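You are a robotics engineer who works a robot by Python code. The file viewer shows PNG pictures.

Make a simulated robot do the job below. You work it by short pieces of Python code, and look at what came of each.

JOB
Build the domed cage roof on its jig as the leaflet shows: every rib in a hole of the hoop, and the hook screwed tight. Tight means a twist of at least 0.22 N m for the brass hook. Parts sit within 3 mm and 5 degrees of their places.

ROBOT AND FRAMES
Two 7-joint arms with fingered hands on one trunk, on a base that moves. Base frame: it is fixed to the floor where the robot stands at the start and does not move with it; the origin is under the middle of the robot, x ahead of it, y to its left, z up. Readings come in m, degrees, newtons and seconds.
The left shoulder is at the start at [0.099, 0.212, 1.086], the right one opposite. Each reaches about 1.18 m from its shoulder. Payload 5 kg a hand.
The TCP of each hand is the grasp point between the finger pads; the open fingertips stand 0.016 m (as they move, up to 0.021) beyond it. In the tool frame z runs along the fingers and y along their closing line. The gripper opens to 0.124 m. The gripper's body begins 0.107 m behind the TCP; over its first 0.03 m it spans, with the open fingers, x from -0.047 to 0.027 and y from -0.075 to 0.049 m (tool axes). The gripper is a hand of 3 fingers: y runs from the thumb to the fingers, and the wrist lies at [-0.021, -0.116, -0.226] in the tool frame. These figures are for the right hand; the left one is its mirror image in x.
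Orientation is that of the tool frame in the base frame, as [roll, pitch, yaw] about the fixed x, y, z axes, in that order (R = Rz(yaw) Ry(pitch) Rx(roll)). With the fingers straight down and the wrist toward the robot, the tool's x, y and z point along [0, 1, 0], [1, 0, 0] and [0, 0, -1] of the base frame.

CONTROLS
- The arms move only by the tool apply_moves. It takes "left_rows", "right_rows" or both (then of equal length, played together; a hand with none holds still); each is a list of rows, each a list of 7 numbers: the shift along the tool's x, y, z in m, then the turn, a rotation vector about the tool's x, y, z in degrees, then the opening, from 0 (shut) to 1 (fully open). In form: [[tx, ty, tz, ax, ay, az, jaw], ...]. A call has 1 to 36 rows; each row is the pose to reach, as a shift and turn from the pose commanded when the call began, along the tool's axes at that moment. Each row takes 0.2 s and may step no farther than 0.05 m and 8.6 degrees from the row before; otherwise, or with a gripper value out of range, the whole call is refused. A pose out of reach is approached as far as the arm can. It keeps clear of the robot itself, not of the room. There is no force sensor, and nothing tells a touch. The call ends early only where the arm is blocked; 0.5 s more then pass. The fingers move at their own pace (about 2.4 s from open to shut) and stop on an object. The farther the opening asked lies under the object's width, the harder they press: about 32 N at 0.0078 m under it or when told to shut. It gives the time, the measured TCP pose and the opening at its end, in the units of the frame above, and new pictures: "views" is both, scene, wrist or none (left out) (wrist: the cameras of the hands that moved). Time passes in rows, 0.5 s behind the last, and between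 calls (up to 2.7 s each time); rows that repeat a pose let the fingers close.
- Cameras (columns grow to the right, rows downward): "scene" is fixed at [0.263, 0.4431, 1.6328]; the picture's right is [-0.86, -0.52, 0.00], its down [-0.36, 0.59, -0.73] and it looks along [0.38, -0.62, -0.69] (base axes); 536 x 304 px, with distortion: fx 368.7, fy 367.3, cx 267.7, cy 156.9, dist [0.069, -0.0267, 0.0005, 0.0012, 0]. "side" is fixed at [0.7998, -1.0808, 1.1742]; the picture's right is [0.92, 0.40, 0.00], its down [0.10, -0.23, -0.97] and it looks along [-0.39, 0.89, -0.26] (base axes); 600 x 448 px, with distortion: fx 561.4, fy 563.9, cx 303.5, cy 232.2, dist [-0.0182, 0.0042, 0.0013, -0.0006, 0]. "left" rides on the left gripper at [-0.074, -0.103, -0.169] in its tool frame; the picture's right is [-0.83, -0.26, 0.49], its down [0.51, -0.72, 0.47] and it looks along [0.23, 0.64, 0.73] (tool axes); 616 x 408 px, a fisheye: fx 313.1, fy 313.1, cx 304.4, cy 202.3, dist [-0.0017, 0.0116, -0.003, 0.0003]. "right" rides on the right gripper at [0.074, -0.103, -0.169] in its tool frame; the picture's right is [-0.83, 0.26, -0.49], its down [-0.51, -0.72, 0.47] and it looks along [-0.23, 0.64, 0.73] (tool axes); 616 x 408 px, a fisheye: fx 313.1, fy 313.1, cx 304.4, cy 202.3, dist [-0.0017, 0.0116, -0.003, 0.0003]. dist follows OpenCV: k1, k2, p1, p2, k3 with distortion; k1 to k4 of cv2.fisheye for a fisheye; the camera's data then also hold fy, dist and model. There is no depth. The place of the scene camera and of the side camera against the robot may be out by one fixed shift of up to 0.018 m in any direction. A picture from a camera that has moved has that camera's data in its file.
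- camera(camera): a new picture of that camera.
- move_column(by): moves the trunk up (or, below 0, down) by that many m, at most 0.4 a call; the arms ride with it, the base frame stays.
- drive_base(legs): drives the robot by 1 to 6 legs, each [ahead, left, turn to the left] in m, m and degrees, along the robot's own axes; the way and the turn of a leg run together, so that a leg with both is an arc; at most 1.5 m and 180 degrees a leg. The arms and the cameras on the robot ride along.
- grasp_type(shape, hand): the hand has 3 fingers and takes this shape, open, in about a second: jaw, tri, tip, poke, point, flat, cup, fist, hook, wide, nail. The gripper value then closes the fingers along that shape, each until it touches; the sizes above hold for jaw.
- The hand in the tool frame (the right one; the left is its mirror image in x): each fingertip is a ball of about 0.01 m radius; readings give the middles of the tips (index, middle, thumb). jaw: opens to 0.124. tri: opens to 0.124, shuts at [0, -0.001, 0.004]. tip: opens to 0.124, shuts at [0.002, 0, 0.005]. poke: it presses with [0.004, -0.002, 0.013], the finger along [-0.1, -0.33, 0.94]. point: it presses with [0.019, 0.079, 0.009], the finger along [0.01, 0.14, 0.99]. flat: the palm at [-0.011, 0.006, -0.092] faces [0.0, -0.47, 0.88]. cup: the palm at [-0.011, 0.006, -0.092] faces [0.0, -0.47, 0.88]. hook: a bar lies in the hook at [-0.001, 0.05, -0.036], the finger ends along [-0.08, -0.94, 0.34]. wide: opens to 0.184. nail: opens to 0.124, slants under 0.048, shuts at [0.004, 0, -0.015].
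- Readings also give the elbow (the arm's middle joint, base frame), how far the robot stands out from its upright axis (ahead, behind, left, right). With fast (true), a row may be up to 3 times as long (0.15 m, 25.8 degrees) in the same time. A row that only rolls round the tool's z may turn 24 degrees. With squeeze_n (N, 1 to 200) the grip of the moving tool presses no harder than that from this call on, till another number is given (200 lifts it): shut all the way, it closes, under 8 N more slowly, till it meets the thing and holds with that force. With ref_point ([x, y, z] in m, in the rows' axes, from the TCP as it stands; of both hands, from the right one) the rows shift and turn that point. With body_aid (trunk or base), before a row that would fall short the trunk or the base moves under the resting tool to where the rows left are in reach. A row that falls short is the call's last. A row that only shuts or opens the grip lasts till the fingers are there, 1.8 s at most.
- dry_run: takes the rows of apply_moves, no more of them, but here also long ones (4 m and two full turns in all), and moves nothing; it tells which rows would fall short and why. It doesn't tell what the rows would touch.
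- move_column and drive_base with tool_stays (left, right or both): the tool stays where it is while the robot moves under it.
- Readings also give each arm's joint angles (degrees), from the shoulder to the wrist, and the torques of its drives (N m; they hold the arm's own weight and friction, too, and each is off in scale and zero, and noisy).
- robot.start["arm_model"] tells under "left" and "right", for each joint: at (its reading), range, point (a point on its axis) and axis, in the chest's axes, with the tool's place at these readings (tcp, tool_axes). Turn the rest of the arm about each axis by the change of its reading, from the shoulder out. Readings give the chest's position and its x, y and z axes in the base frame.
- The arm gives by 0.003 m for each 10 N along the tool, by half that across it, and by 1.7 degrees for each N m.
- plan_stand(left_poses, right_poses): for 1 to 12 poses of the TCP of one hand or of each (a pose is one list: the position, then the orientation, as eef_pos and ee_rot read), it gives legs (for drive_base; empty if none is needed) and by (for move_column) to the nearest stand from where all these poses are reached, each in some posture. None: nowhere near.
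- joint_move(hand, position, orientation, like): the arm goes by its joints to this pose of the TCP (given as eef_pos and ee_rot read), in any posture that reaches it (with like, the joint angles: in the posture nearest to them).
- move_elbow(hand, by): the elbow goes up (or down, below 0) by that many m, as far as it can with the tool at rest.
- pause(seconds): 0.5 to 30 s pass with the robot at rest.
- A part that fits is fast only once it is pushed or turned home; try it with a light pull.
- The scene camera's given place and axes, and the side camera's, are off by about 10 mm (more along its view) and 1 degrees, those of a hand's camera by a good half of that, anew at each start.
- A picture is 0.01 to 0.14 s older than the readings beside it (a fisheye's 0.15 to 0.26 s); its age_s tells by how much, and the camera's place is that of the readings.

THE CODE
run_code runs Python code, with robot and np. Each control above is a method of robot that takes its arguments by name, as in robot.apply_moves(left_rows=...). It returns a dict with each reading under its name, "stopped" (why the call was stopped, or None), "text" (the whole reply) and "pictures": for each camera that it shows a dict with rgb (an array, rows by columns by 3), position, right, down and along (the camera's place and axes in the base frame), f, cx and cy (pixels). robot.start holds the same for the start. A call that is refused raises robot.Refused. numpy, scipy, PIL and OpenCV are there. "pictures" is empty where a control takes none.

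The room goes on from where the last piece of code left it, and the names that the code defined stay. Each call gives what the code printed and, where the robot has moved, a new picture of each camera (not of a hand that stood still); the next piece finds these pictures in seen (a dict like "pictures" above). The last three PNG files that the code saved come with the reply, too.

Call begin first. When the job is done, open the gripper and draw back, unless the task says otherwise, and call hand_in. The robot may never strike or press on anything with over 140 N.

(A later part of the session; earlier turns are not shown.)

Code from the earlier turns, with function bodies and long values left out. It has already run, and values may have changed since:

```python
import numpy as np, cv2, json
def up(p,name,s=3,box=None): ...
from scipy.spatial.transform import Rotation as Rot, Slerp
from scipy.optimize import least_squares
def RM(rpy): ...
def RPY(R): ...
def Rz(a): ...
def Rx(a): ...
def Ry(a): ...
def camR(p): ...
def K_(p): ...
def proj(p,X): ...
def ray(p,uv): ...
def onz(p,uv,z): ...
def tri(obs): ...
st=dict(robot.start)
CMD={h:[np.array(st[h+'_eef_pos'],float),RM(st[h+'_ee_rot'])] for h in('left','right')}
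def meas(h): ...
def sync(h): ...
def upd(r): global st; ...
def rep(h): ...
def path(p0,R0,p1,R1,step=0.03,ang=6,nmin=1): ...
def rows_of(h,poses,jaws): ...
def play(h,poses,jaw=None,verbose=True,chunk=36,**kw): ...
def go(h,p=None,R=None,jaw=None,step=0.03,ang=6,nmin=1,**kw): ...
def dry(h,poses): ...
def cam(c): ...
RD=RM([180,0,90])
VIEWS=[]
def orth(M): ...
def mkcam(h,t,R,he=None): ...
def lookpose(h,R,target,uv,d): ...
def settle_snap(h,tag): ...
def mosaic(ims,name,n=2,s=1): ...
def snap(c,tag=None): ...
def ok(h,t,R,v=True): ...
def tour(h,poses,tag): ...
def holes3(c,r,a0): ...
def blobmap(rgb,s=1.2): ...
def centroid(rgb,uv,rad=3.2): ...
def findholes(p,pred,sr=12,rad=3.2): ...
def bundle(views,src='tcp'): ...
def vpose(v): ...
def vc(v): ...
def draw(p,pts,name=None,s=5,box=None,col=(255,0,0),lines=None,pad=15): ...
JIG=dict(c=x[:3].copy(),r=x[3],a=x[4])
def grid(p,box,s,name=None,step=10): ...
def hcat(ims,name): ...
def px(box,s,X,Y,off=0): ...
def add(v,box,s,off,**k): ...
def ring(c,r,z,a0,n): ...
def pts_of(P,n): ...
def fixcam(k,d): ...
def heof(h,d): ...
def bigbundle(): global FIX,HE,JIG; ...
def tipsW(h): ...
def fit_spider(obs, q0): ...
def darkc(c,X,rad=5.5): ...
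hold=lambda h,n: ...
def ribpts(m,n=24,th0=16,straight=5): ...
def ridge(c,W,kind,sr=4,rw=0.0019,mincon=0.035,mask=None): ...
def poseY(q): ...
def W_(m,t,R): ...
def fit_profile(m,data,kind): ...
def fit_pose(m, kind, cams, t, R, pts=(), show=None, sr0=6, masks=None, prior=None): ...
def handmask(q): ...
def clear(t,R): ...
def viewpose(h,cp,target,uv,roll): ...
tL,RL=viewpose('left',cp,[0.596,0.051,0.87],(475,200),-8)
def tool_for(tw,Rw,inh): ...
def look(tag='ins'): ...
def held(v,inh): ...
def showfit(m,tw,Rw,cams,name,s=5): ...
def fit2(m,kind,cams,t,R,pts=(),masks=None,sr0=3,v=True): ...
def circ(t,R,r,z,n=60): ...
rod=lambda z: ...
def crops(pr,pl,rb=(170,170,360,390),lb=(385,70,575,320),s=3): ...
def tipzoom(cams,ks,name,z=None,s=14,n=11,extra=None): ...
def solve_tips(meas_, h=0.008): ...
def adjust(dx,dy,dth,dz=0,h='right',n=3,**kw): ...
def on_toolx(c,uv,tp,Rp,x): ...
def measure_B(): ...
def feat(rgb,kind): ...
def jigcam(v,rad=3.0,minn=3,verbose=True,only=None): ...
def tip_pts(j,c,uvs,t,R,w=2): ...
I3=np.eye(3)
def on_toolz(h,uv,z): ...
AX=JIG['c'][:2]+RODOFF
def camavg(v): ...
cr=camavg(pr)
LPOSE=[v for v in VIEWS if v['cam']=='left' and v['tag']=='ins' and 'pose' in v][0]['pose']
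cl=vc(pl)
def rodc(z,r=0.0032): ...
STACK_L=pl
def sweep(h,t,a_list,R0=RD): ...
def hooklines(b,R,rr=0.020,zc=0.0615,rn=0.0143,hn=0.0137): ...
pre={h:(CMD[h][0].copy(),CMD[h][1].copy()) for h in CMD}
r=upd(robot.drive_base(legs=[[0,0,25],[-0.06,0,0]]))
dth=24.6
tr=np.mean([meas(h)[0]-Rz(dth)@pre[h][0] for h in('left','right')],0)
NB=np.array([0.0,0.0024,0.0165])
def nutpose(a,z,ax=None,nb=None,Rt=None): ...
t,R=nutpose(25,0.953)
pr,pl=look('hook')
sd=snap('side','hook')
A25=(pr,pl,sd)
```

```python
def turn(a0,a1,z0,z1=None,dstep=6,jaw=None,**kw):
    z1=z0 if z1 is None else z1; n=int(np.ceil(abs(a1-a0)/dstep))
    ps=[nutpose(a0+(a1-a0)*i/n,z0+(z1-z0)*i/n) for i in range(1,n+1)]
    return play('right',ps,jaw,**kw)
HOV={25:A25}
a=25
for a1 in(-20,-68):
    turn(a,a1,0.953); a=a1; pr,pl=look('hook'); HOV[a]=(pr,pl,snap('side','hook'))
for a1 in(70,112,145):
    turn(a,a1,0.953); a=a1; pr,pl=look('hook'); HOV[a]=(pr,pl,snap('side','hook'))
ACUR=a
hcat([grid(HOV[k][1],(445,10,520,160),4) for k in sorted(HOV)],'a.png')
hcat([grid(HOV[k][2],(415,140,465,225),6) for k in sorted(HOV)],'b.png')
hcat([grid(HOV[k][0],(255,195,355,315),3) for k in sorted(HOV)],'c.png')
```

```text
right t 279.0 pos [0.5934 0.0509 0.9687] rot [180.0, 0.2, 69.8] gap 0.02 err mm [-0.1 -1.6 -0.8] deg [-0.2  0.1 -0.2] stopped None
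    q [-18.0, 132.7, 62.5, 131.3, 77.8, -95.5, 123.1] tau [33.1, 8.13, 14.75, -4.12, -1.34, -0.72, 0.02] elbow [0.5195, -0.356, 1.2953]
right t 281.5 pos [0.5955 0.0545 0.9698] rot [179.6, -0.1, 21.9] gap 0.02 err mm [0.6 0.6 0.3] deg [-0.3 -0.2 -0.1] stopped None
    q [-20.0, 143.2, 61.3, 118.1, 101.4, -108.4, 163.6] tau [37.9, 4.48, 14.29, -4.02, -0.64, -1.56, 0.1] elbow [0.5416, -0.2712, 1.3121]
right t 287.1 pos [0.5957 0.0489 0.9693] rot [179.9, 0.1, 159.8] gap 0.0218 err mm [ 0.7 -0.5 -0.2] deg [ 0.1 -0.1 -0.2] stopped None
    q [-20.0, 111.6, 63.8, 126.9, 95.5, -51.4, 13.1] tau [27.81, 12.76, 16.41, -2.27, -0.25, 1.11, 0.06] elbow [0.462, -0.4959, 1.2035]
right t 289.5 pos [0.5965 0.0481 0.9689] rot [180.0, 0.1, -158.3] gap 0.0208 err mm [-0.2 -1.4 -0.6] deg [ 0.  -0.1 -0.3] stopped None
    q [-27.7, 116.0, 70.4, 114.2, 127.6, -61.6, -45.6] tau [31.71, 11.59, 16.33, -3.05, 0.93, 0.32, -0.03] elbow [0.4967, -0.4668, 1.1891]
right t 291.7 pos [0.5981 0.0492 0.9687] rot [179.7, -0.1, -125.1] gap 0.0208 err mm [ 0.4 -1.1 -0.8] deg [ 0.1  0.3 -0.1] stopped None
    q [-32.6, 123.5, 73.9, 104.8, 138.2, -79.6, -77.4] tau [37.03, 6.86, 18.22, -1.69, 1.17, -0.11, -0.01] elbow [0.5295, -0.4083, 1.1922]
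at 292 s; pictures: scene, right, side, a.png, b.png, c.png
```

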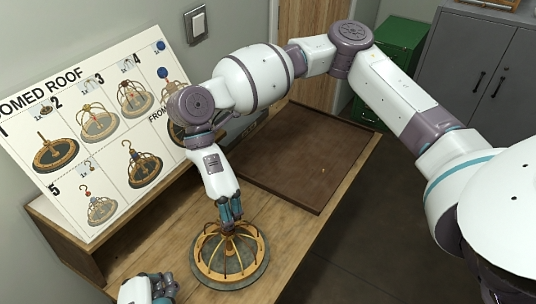

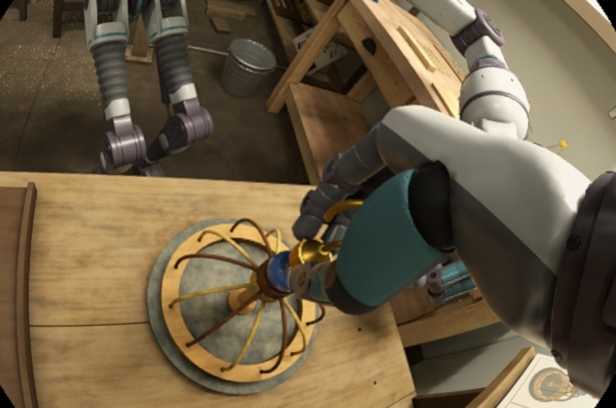

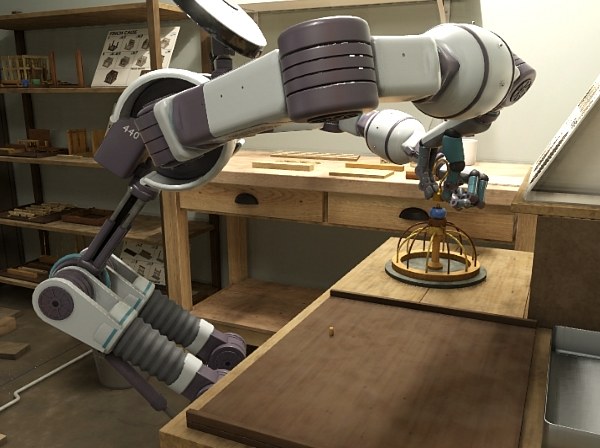

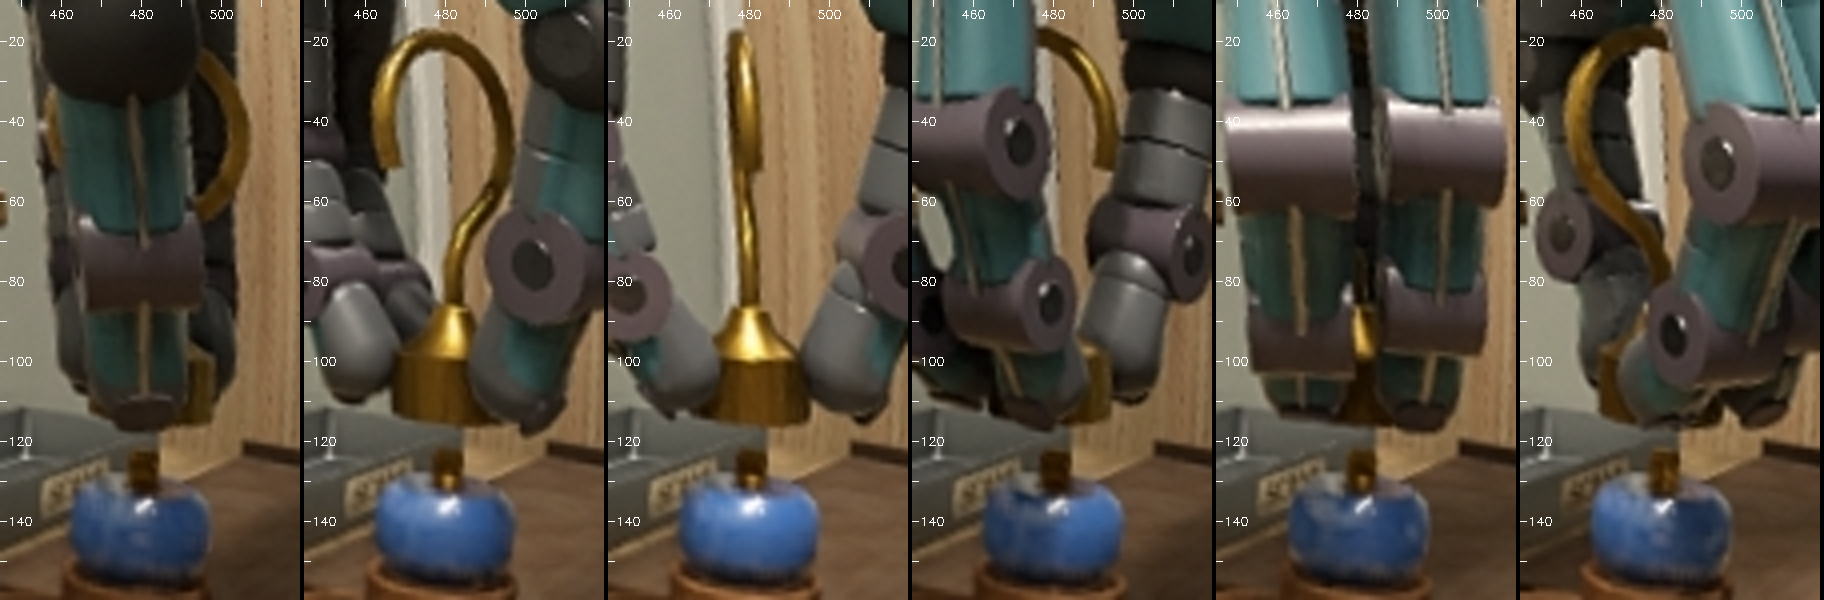

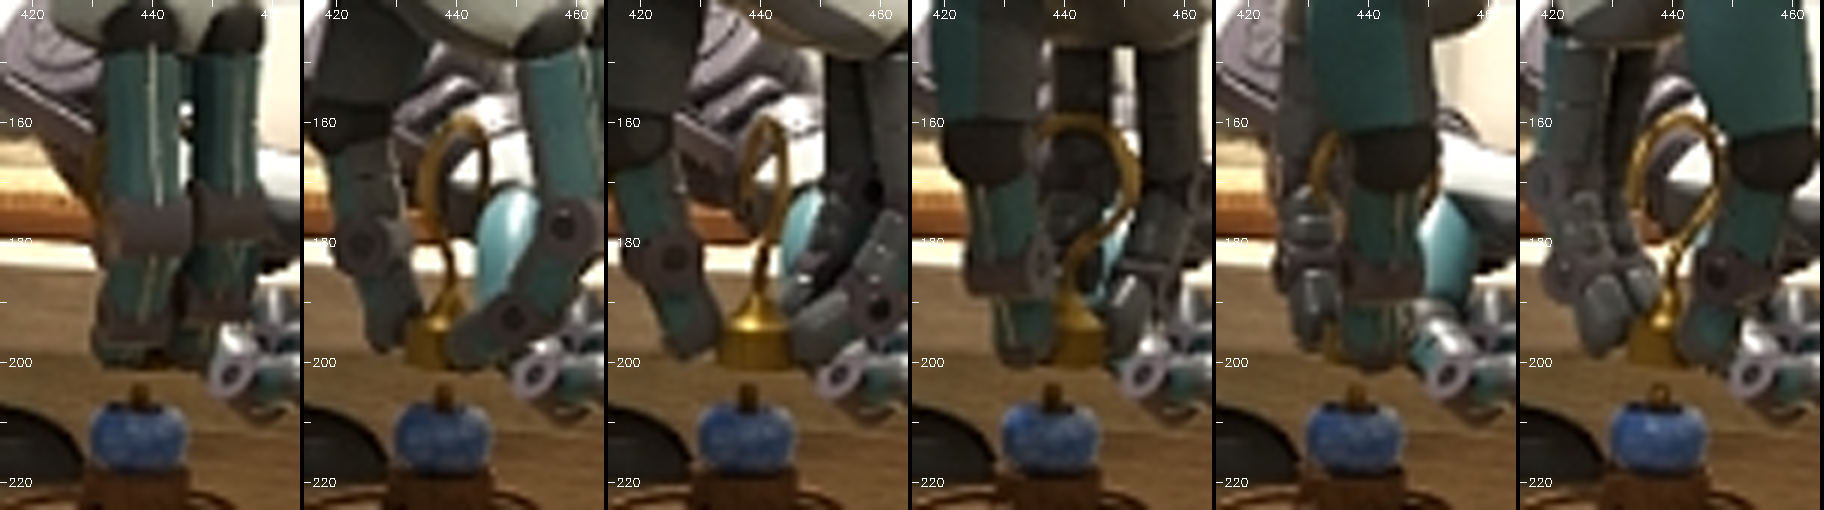

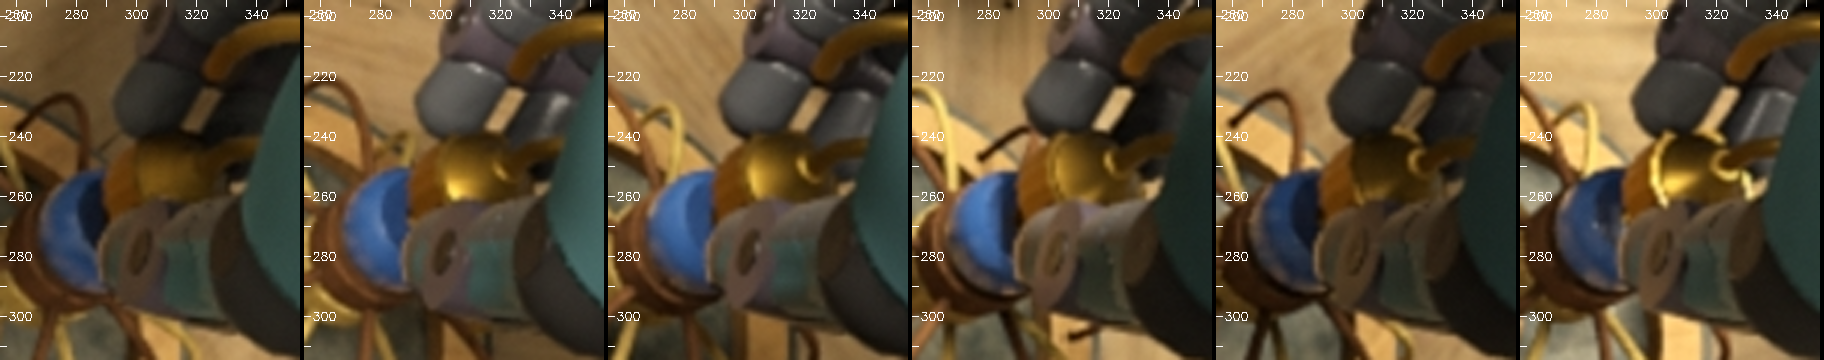

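```python
def gray(v): return cv2.cvtColor(v['rgb'],cv2.COLOR_RGB2GRAY)
REFL=dict(STACK_L); REFL['pose']=LPOSE
def register(v,ref,pts,verbose=True):
    c0=vc(ref); q0=proj(c0,pts).astype(np.float32)
    g0,g1=gray(ref),gray(v)
    def nrm(g): 
        g=g.astype(np.float32); m=cv2.GaussianBlur(g,(0,0),6); s=np.sqrt(cv2.GaussianBlur((g-m)**2,(0,0),6))+4; return np.clip(128+50*(g-m)/s,0,255).astype(np.uint8)
    q1,stt,_=cv2.calcOpticalFlowPyrLK(nrm(g0),nrm(g1),q0,None,winSize=(15,15),maxLevel=1)
    t,R=ref['pose']
    def f(d):
        cc=mkcam(v['cam'],t+d[:3],Rot.from_rotvec(d[3:]).as_matrix()@R)
        return np.r_[((proj(cc,pts)-q1)/0.15).ravel(),d[:3]/0.002,d[3:]/np.radians(0.3)]
    s=least_squares(f,np.zeros(6),loss='cauchy',f_scale=2,x_scale=1e-3); d=s.x
    v['pose']=(t+d[:3],Rot.from_rotvec(d[3:]).as_matrix()@R)
    if verbose: print('reg',(d[:3]*1000).round(1),np.degrees(d[3:]).round(2),'med res',np.median(np.abs(s.fun[:-6])*0.15).round(2))
    return vc(v)
c0=vc(REFL)
RP=np.r_[holes3(JIG['c'],JIG['r'],JIG['a'])[[0,1,2,3,4,5,6,7,8,9,11]],onz(c0,[(305,308),(375,369)],0.801),[np.r_[AX,0.905]+[-0.006,0.016,0],np.r_[AX,0.89]+[-0.006,0.016,0]]]
CL={k:register(HOV[k][1],REFL,RP) for k in sorted(HOV)}
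def hook_world(a,z,nb=None,tilt=(0,0),W=(0,0)):
    t,R=nutpose(a,z,nb=NB0); nb=NB0 if nb is None else nb
    Rh=np.array([[1,0,0],[0,-1,0],[0,0,-1.]])  # hook x = tool x, hook z = -tool z
    return t+R@nb+[W[0],W[1],0],R@Rx(tilt[0])@Ry(tilt[1])@Rh
NB0=NB.copy()
def showhook(ks,name,s=7,box=(450,12,515,145),**kw):
    ims=[]
    for k in ks:
        b,R=hook_world(k,0.953,**kw)
        ims.append(draw(CL[k],[b],s=s,box=box,lines=hooklines(b,R,rr=0.0205,zc=0.0625)+[rodc(0.9447)])[0])
    hcat(ims,name)
showhook([-68,-20,25,145],'a.png',nb=NB0+[-0.0016,0.0005,0],W=(-0.0004,0))
```

```text
reg [ 0.9 -1.7  0.5] [-0.02 -0.18 -0.06] med res 0.07
reg [ 0.8 -1.6  0.4] [-0.04 -0.21 -0.04] med res 0.05
reg [ 0.8 -1.6  0.4] [-0.06 -0.23 -0.05] med res 0.04
reg [ 0.8 -1.7  0.5] [-0.03 -0.21 -0.05] med res 0.04
reg [ 0.8 -1.2  0.4] [-0.01 -0.06 -0.  ] med res 0.05
reg [ 0.8 -1.5  0.4] [-0.06 -0.04 -0.05] med res 0.04
at 292 s; pictures: a.png
```

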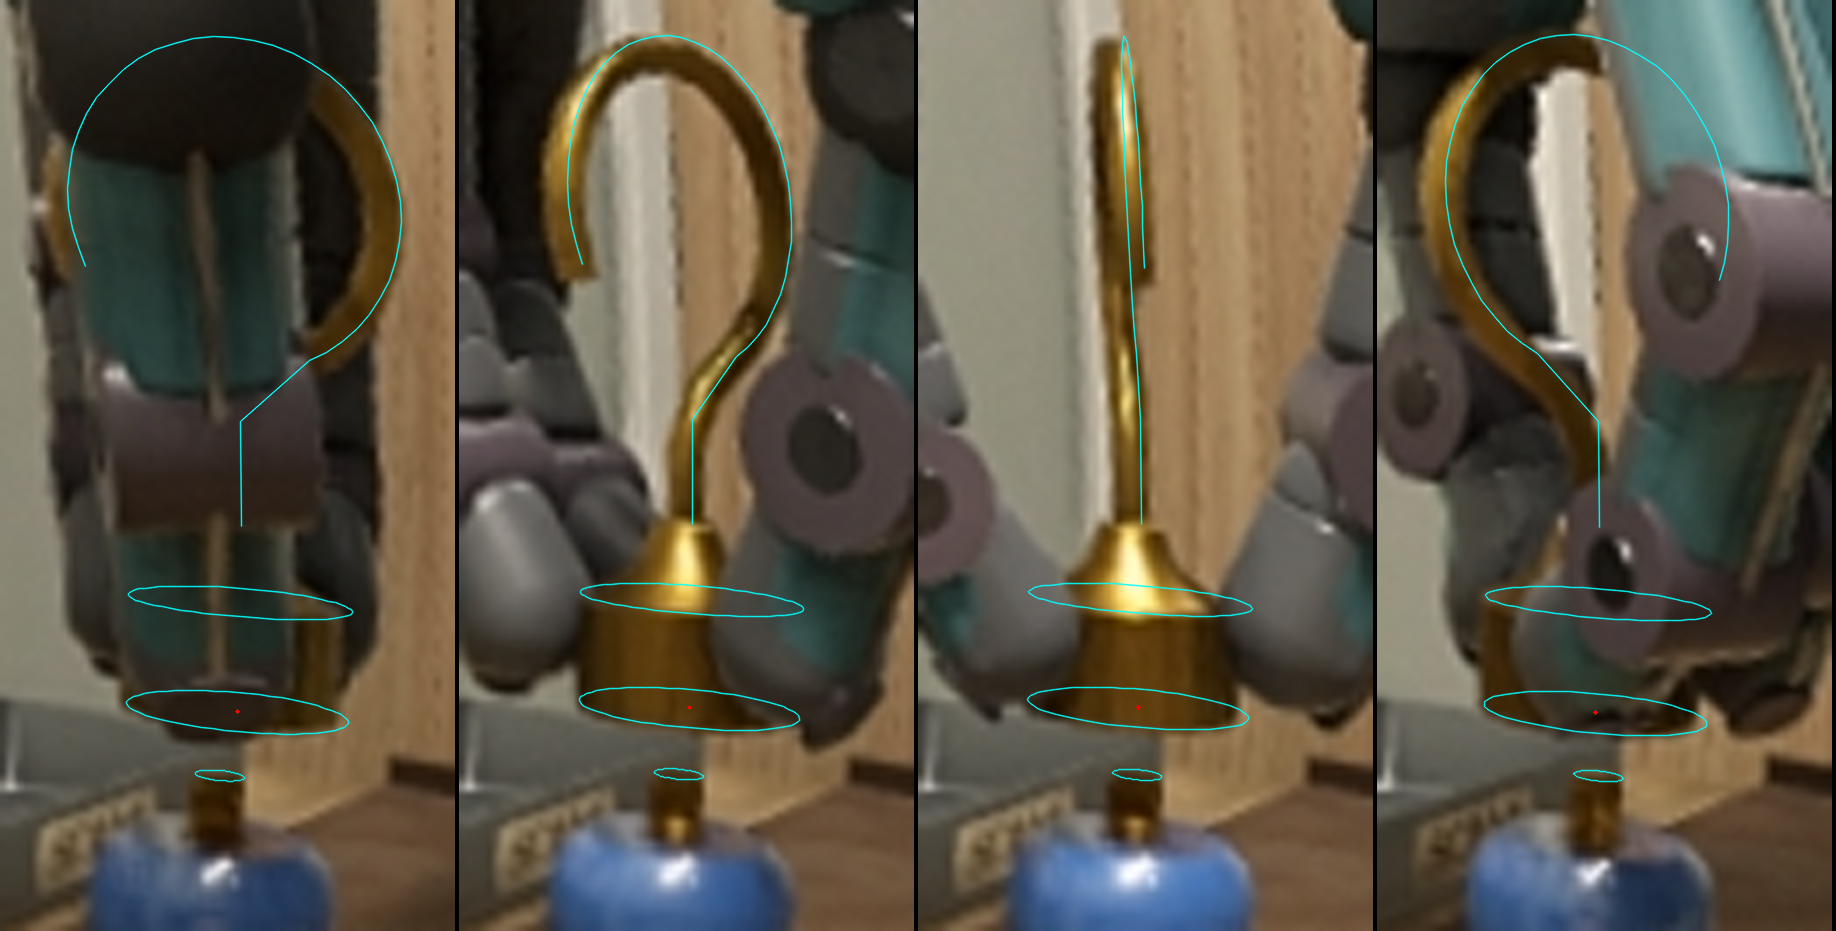

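```python
turn(ACUR,40,0.953,verbose=False)
NB=NB0+[-0.0016,0.0005,0]; AX0=AX.copy(); AX=AX0+[0.0002,0.0005]
turn(40,25,0.953,0.9485,dstep=4); ACUR=25
def beadlines(c):
    zs=np.linspace(-0.0102,0.0102,5); return [circ(np.r_[c,0.9267],I3,np.sqrt(0.0168**2-z*z*1.25),z) for z in zs]
def show_align(name,z):
    global pr,pl,cr,cl
    pr,pl=look('hook'); cl=register(pl,REFL,RP); cr=camavg(pr)
    tp,Rp=pr['pose']; b=tp+Rp@NB; Rk=Rp@np.diag([1,-1,-1.]); print('nut (readings)',b)
    a=draw(cr,[b],s=10,box=(250,225,345,310),lines=hooklines(b,Rk)+[rodc(0.9165,0.0168),rodc(0.9005,0.0172)]+beadlines(AX0))[0]
    b_=draw(cl,[b],s=10,box=(450,80,515,165),lines=[rodc(0.9447)])[0]
    hcat([a,b_],name)
def rodc(z,r=0.0032): return circ(np.r_[AX0,0],I3,r,z)
show_align('a.png',0.9485)
grid(pr,(250,225,345,310),10,'b.png')
```

```text
right t 297.5 pos [0.5936 0.0526 0.966 ] rot [180.0, 0.2, 114.7] gap 0.0205 err mm [0.9 0.2 1. ] deg [-0.2 -0.1 -0.3] stopped None
    q [-13.3, 119.5, 58.6, 135.1, 70.7, -69.4, 77.6] tau [28.51, 13.28, 14.45, -3.27, -1.41, 0.08, -0.2] elbow [0.4824, -0.4537, 1.2528]
reg [ 0.8 -1.7  0.5] [-0.06 -0.08 -0.04] med res 0.04
nut (readings) [0.5967 0.0513 0.9486]
at 298 s; pictures: scene, right, side, a.png, b.png
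```

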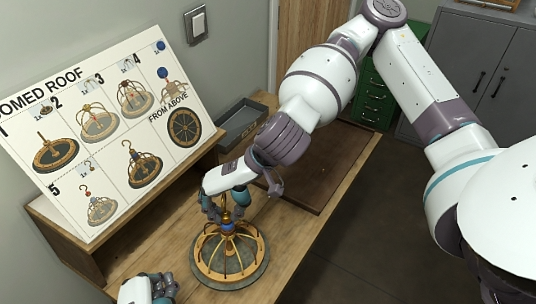

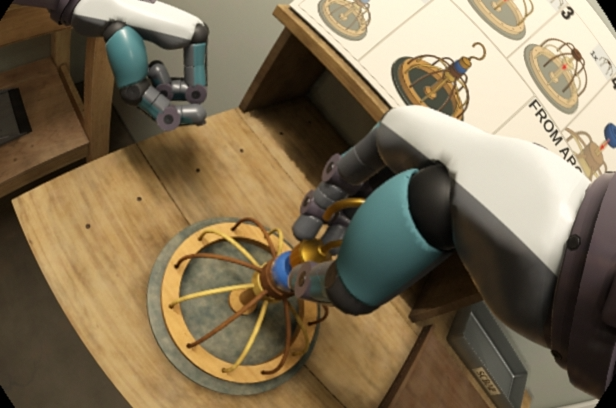

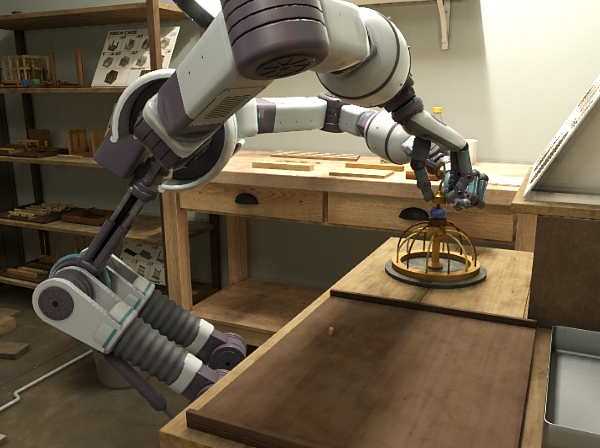

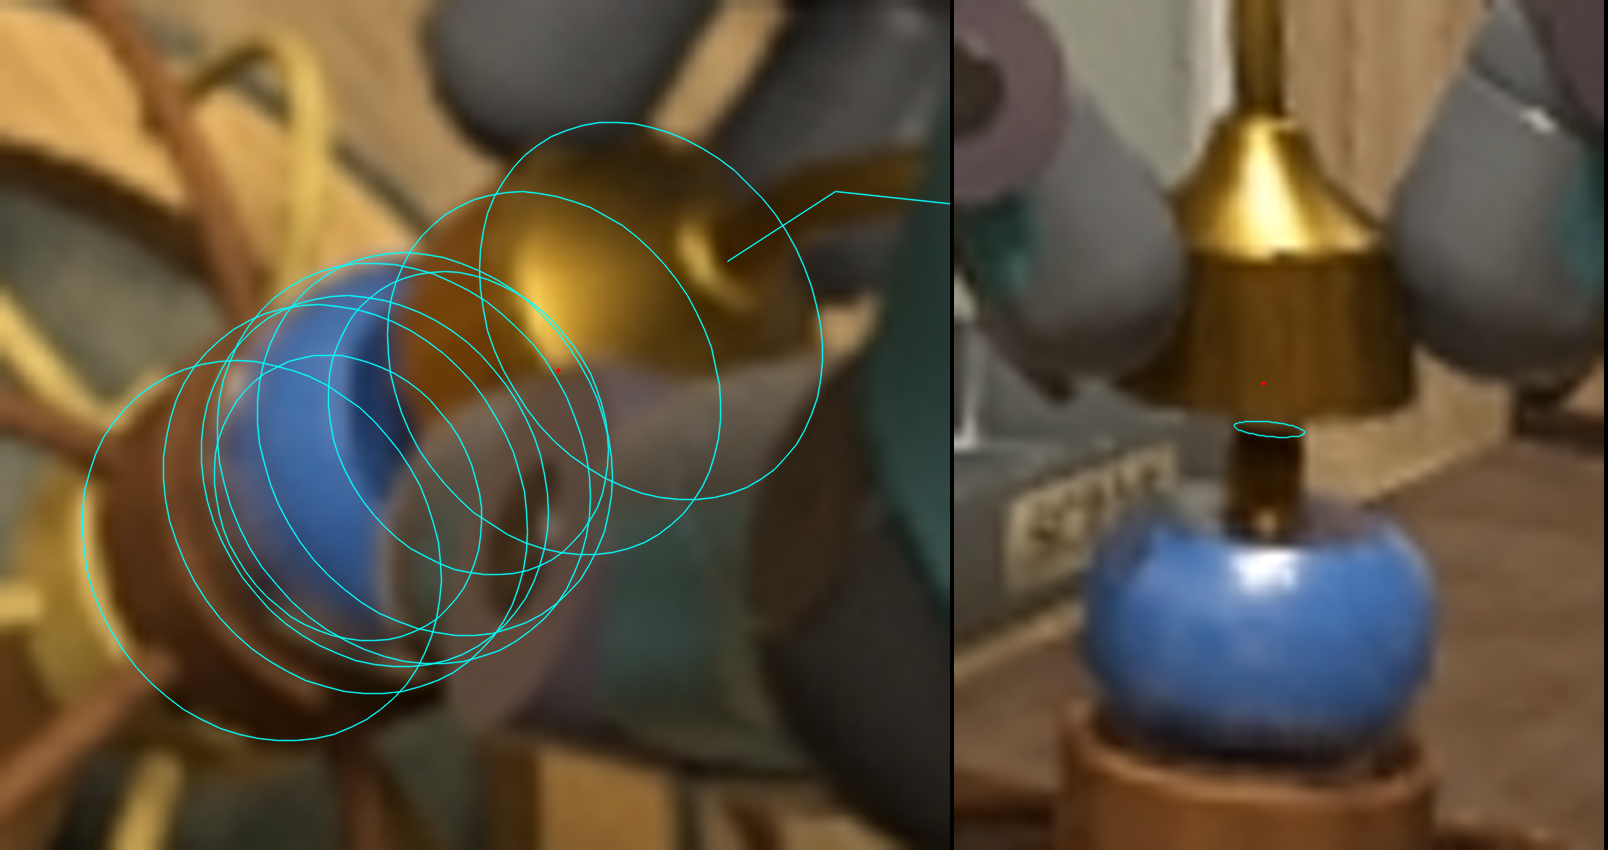

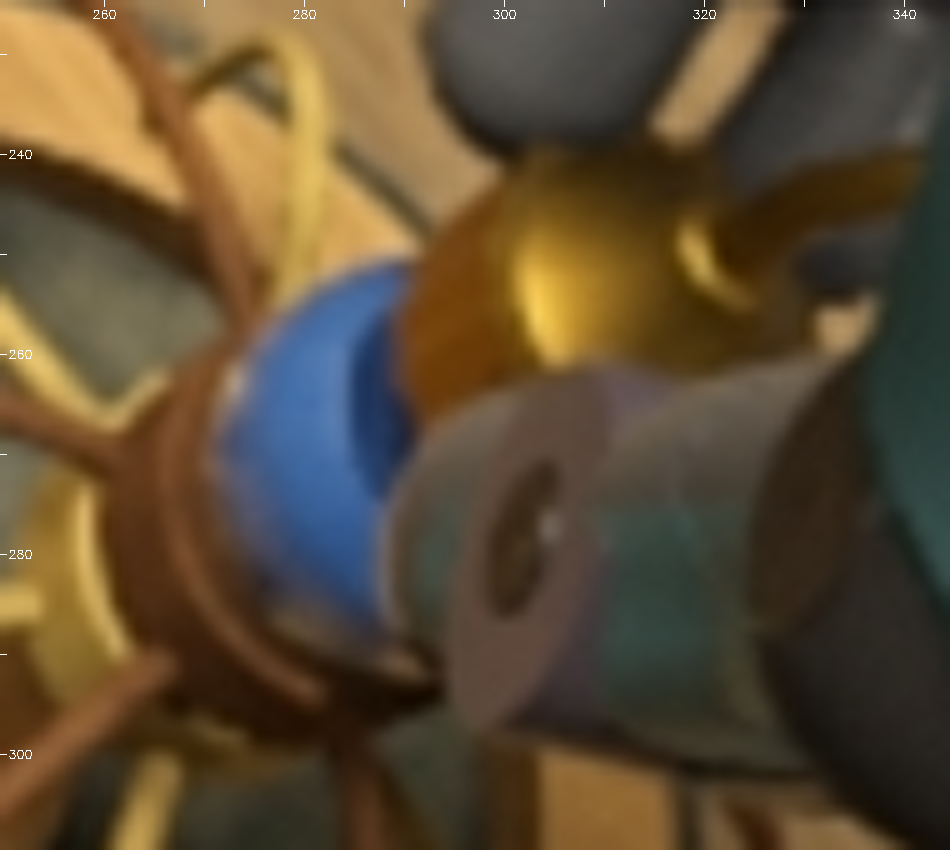

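```python
AX=AX+[-0.0005,0.0001]
def neckv(pl,tmpl=None):
    # row of the bright cone's lower edge / neck, by template
    return None
ims=[]; Z=0.9485
for z in(0.9455,0.9435,0.9415):
    t,R=nutpose(25,z); go('right',t,R,step=0.001); Z=z
    pr,pl=look('hook'); print(st['right_fingertips'])
    ims.append(np.vstack([grid(pl,(450,70,515,150),8),grid(pr,(280,215,345,280),8)]))
hcat(ims,'a.png')
```

```text
right t 299.0 pos [0.5918 0.0515 0.9621] rot [180.0, 0.3, 114.8] gap 0.0205 err mm [-0.4 -1.   0.1] deg [-0.3 -0.1 -0.2] stopped None
    q [-13.4, 119.4, 58.4, 135.3, 70.4, -69.3, 77.6] tau [27.62, 13.7, 14.98, -3.26, -1.32, 0.27, -0.05] elbow [0.4799, -0.4553, 1.2505]
[[0.0115, 0.0189, 0.005], [-0.0121, 0.0196, 0.0053], [0.0014, -0.0174, 0.0028]]
right t 300.2 pos [0.5933 0.0506 0.9596] rot [180.0, 0.3, 114.8] gap 0.0205 err mm [ 1.1 -1.9 -0.4] deg [-0.3 -0.1 -0.2] stopped None
    q [-13.6, 119.5, 58.2, 135.3, 70.0, -69.2, 77.8] tau [27.55, 13.62, 13.51, -4.74, -1.74, -0.06, -0.04] elbow [0.4814, -0.456, 1.2516]
[[0.0115, 0.0189, 0.005], [-0.0121, 0.0196, 0.0053], [0.0014, -0.0174, 0.0028]]
right t 301.3 pos [0.5921 0.0517 0.9588] rot [179.9, 0.3, 114.8] gap 0.0205 err mm [-0.1 -0.8  0.8] deg [-0.2 -0.2 -0.2] stopped None
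    q [-13.7, 119.5, 58.1, 135.4, 69.7, -69.1, 78.0] tau [27.82, 12.57, 15.14, -4.69, -1.49, 0.02, 0.08] elbow [0.4853, -0.4533, 1.2534]
[[0.0115, 0.0189, 0.005], [-0.0119, 0.0198, 0.0047], [0.0014, -0.0174, 0.0028]]
at 302 s; pictures: scene, right, side, a.png
```

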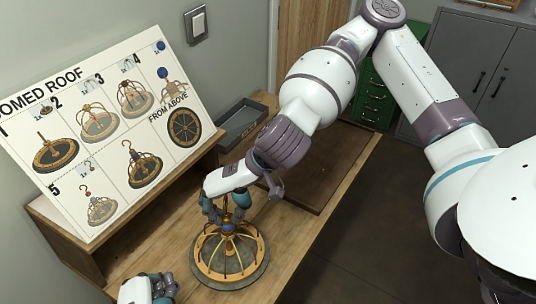

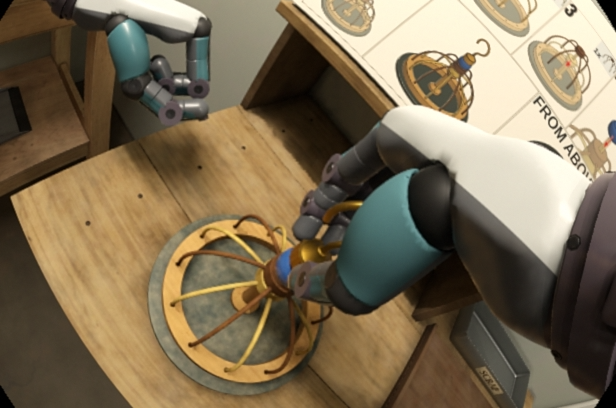

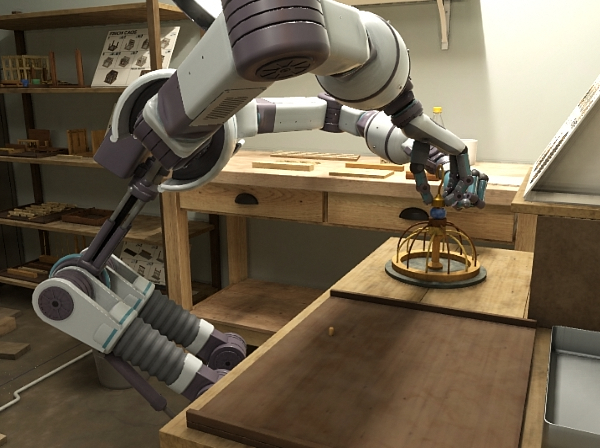

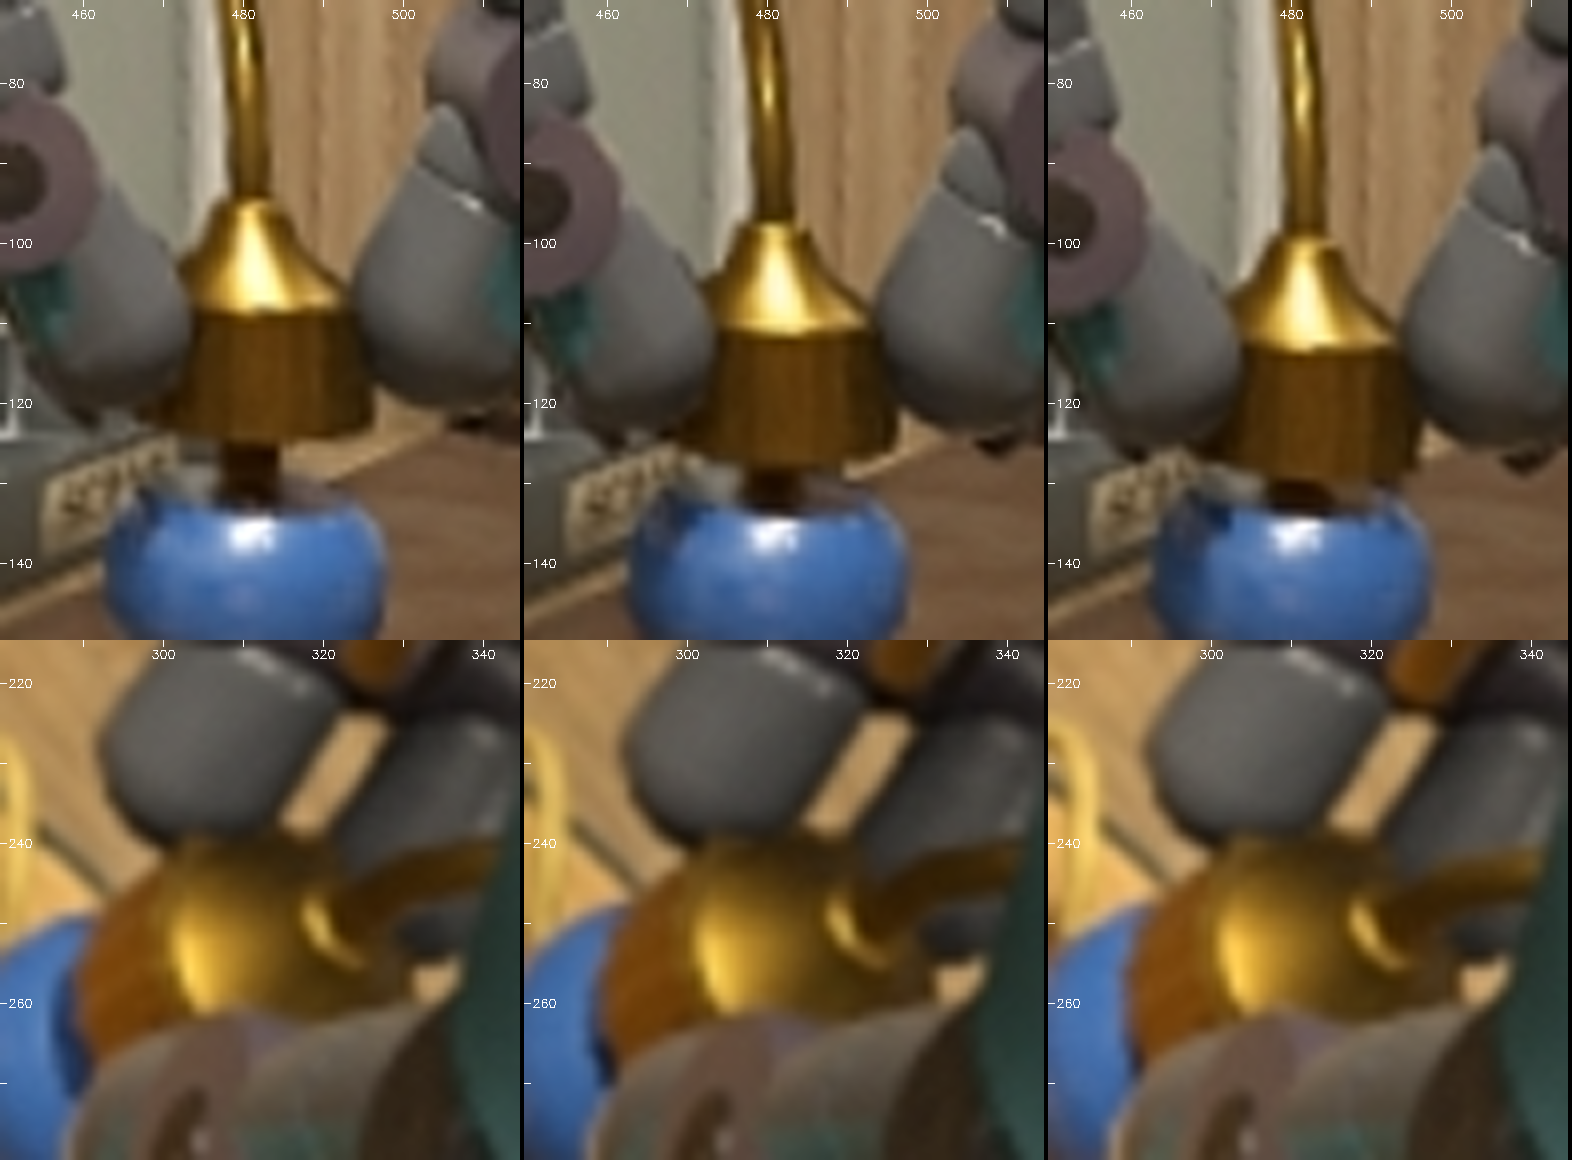

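```python
def rimv(pl,u0=479,u1=484,v0=95,v1=128):
    g=pl['rgb'][v0:v1,u0:u1].astype(float).mean(2).mean(1); d=-(np.diff(g)); i=d.argmax(); w=np.clip(d[i-1:i+2],0,None)
    return v0+0.5+(w*np.arange(i-1,i+2)).sum()/w.sum()
print([round(rimv(v),2) for v in VIEWS[-6:] if v['cam']=='left'])
ims=[]; last=rimv(pl)
for z in(0.9405,0.9395,0.9385):
    t,R=nutpose(25,z); go('right',t,R,step=0.0005); Z=z
    pr,pl=look('hook'); v=rimv(pl); print(z,'rim row',round(v,2),st['right_fingertips'])
    ims.append(np.vstack([grid(pl,(450,70,515,150),8),grid(pr,(280,215,345,280),8)]))
hcat(ims,'a.png')
```

```text
[np.float64(108.29), np.float64(111.08), np.float64(113.12)]
right t 302.4 pos [0.592  0.0517 0.9586] rot [179.8, 0.4, 114.7] gap 0.0205 err mm [-0.2 -0.8  1.6] deg [-0.3 -0.3 -0.3] stopped None
    q [-13.7, 119.5, 58.1, 135.5, 69.5, -69.1, 78.2] tau [26.7, 14.77, 12.81, -3.21, -0.94, 0.04, -0.08] elbow [0.4853, -0.4533, 1.2534]
0.9405 rim row 113.09 [[0.0115, 0.0189, 0.005], [-0.0119, 0.0198, 0.0047], [0.0014, -0.0174, 0.0028]]
right t 303.3 pos [0.5922 0.0519 0.9583] rot [179.9, 0.4, 114.7] gap 0.0205 err mm [ 0.  -0.6  2.3] deg [-0.3 -0.3 -0.3] stopped None
    q [-13.8, 119.6, 58.1, 135.4, 69.5, -69.0, 78.2] tau [24.81, 15.01, 13.68, -3.95, -1.15, 0.09, 0.05] elbow [0.4821, -0.4547, 1.2492]
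0.9395 rim row 113.37 [[0.0115, 0.0189, 0.005], [-0.0119, 0.0198, 0.0047], [0.0014, -0.0174, 0.0028]]
right t 304.3 pos [0.5926 0.0518 0.957 ] rot [179.8, 0.4, 114.7] gap 0.0205 err mm [ 0.4 -0.7  2. ] deg [-0.3 -0.3 -0.3] stopped None
    q [-13.7, 119.6, 58.0, 135.5, 69.5, -69.0, 78.2] tau [26.02, 13.67, 12.6, -2.49, -0.88, 0.08, 0.0] elbow [0.4821, -0.4547, 1.2492]
0.9385 rim row 113.3 [[0.0115, 0.0189, 0.005], [-0.0119, 0.0198, 0.0047], [0.0014, -0.0174, 0.0028]]
at 305 s; pictures: scene, side, a.png
```

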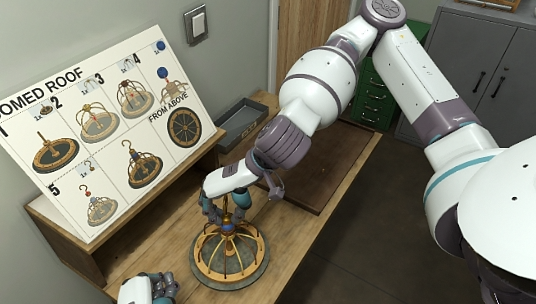

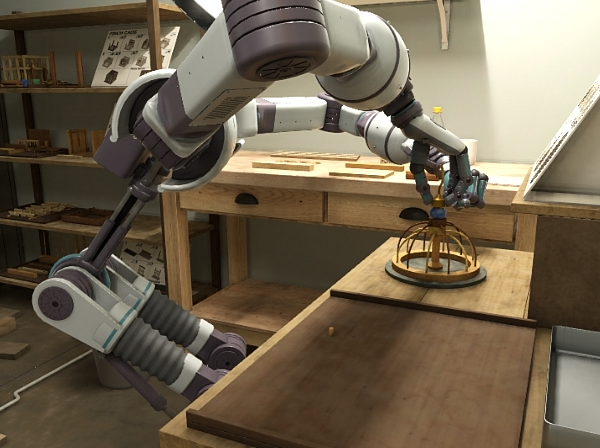

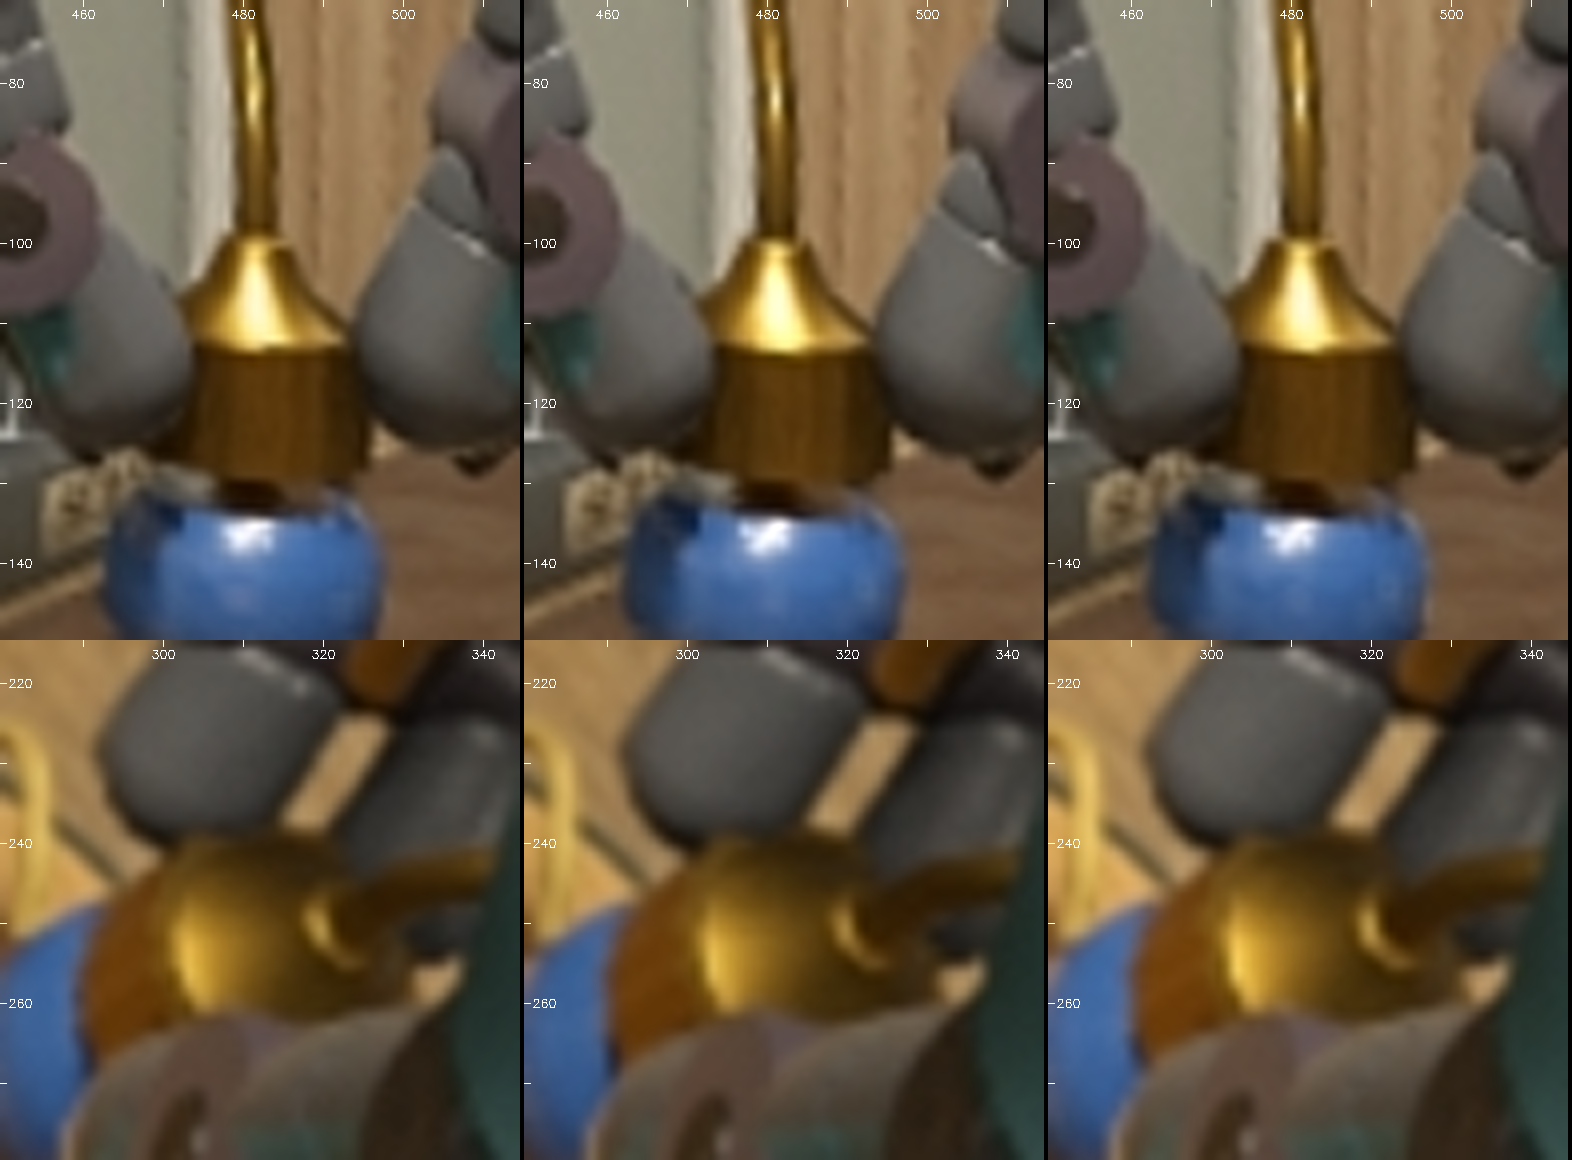

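```python
def status(tag=''):
    global pr,pl,cl
    pr,pl=look('screw'); cl=register(pl,REFL,RP,verbose=False)
    # jig against the table: shift of rib feet relative to the table's dots
    t,R=pl['pose']; print(tag,'a',ACUR,'rim row',round(rimv(pl),2),'gap',st['right_finger_gap'],'tips',st['right_fingertips'],'tau567',st['right_joint torques'][4:])
    return np.vstack([grid(pl,(445,15,520,150),4),grid(pr,(275,205,350,290),4)])
t,R=nutpose(25,0.9405); go('right',t,R,nmin=2,verbose=False)
turn(25,135,0.9405,dstep=5); ACUR=135; ims=[status()]
for a1 in(70,25,-20):
    turn(ACUR,a1,0.9398,dstep=5); ACUR=a1; ims.append(status())
hcat(ims,'a.png')
```

```text
right t 310.2 pos [0.5963 0.0521 0.9586] rot [179.8, 0.4, -135.6] gap 0.0188 err mm [-0.1  3.   1.6] deg [ 0.4 -0.1 -0.6] stopped None
    q [-31.0, 121.1, 71.4, 108.1, 135.9, -71.8, -69.2] tau [33.67, 3.19, 15.02, -2.5, 0.3, -2.69, 0.0] elbow [0.5215, -0.4281, 1.1906]
 a 135 rim row 119.82 gap 0.0187 tips [[0.0122, 0.0286, 0.0057], [-0.0128, 0.0145, 0.0029], [0.0009, -0.0116, 0.0016]] tau567 [-0.03, -2.64, 0.02]
right t 313.8 pos [0.5923 0.049  0.9569] rot [-179.9, 0.2, 159.8] gap 0.0195 err mm [-0.7 -1.1  0.6] deg [-0.2 -0.2 -0.2] stopped None
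    q [-15.2, 112.7, 57.8, 127.5, 95.8, -49.0, 13.5] tau [27.02, 14.45, 14.87, -5.2, -0.56, 1.15, -0.1] elbow [0.4626, -0.4942, 1.2142]
 a 70 rim row 115.54 gap 0.0197 tips [[0.0114, 0.0218, 0.005], [-0.0121, 0.0113, 0.0016], [0.0021, -0.0162, 0.0033]] tau567 [-1.01, 1.08, -0.22]
right t 316.6 pos [0.5903 0.0499 0.9574] rot [-179.9, 0.1, 114.9] gap 0.0188 err mm [-1.9 -2.6  1.1] deg [-0.1  0.  -0.1] stopped None
    q [-13.0, 119.4, 57.2, 135.6, 70.0, -68.4, 77.9] tau [27.68, 13.54, 14.02, -7.84, -3.0, 1.14, 0.41] elbow [0.4792, -0.454, 1.2504]
 a 25 rim row 115.66 gap 0.0187 tips [[0.011, 0.0167, 0.004], [-0.0121, 0.0113, 0.0016], [0.0, -0.0217, 0.005]] tau567 [-2.93, 1.42, 0.35]
right t 319.4 pos [0.5897 0.0519 0.9573] rot [-180.0, 0.1, 70.0] gap 0.0168 err mm [-3.6 -2.9  1. ] deg [-0.1  0.   0. ] stopped None
    q [-14.3, 134.3, 57.9, 132.0, 78.6, -92.1, 124.5] tau [31.7, 8.3, 13.32, -10.57, -4.83, -0.13, 0.84] elbow [0.512, -0.3498, 1.3098]
 a -20 rim row 115.94 gap 0.0168 tips [[0.0124, 0.0144, 0.0038], [-0.0125, 0.0118, 0.0021], [-0.0081, -0.0224, 0.0032]] tau567 [-4.88, -0.12, 0.67]
at 320 s; pictures: scene, right, side, a.png
```

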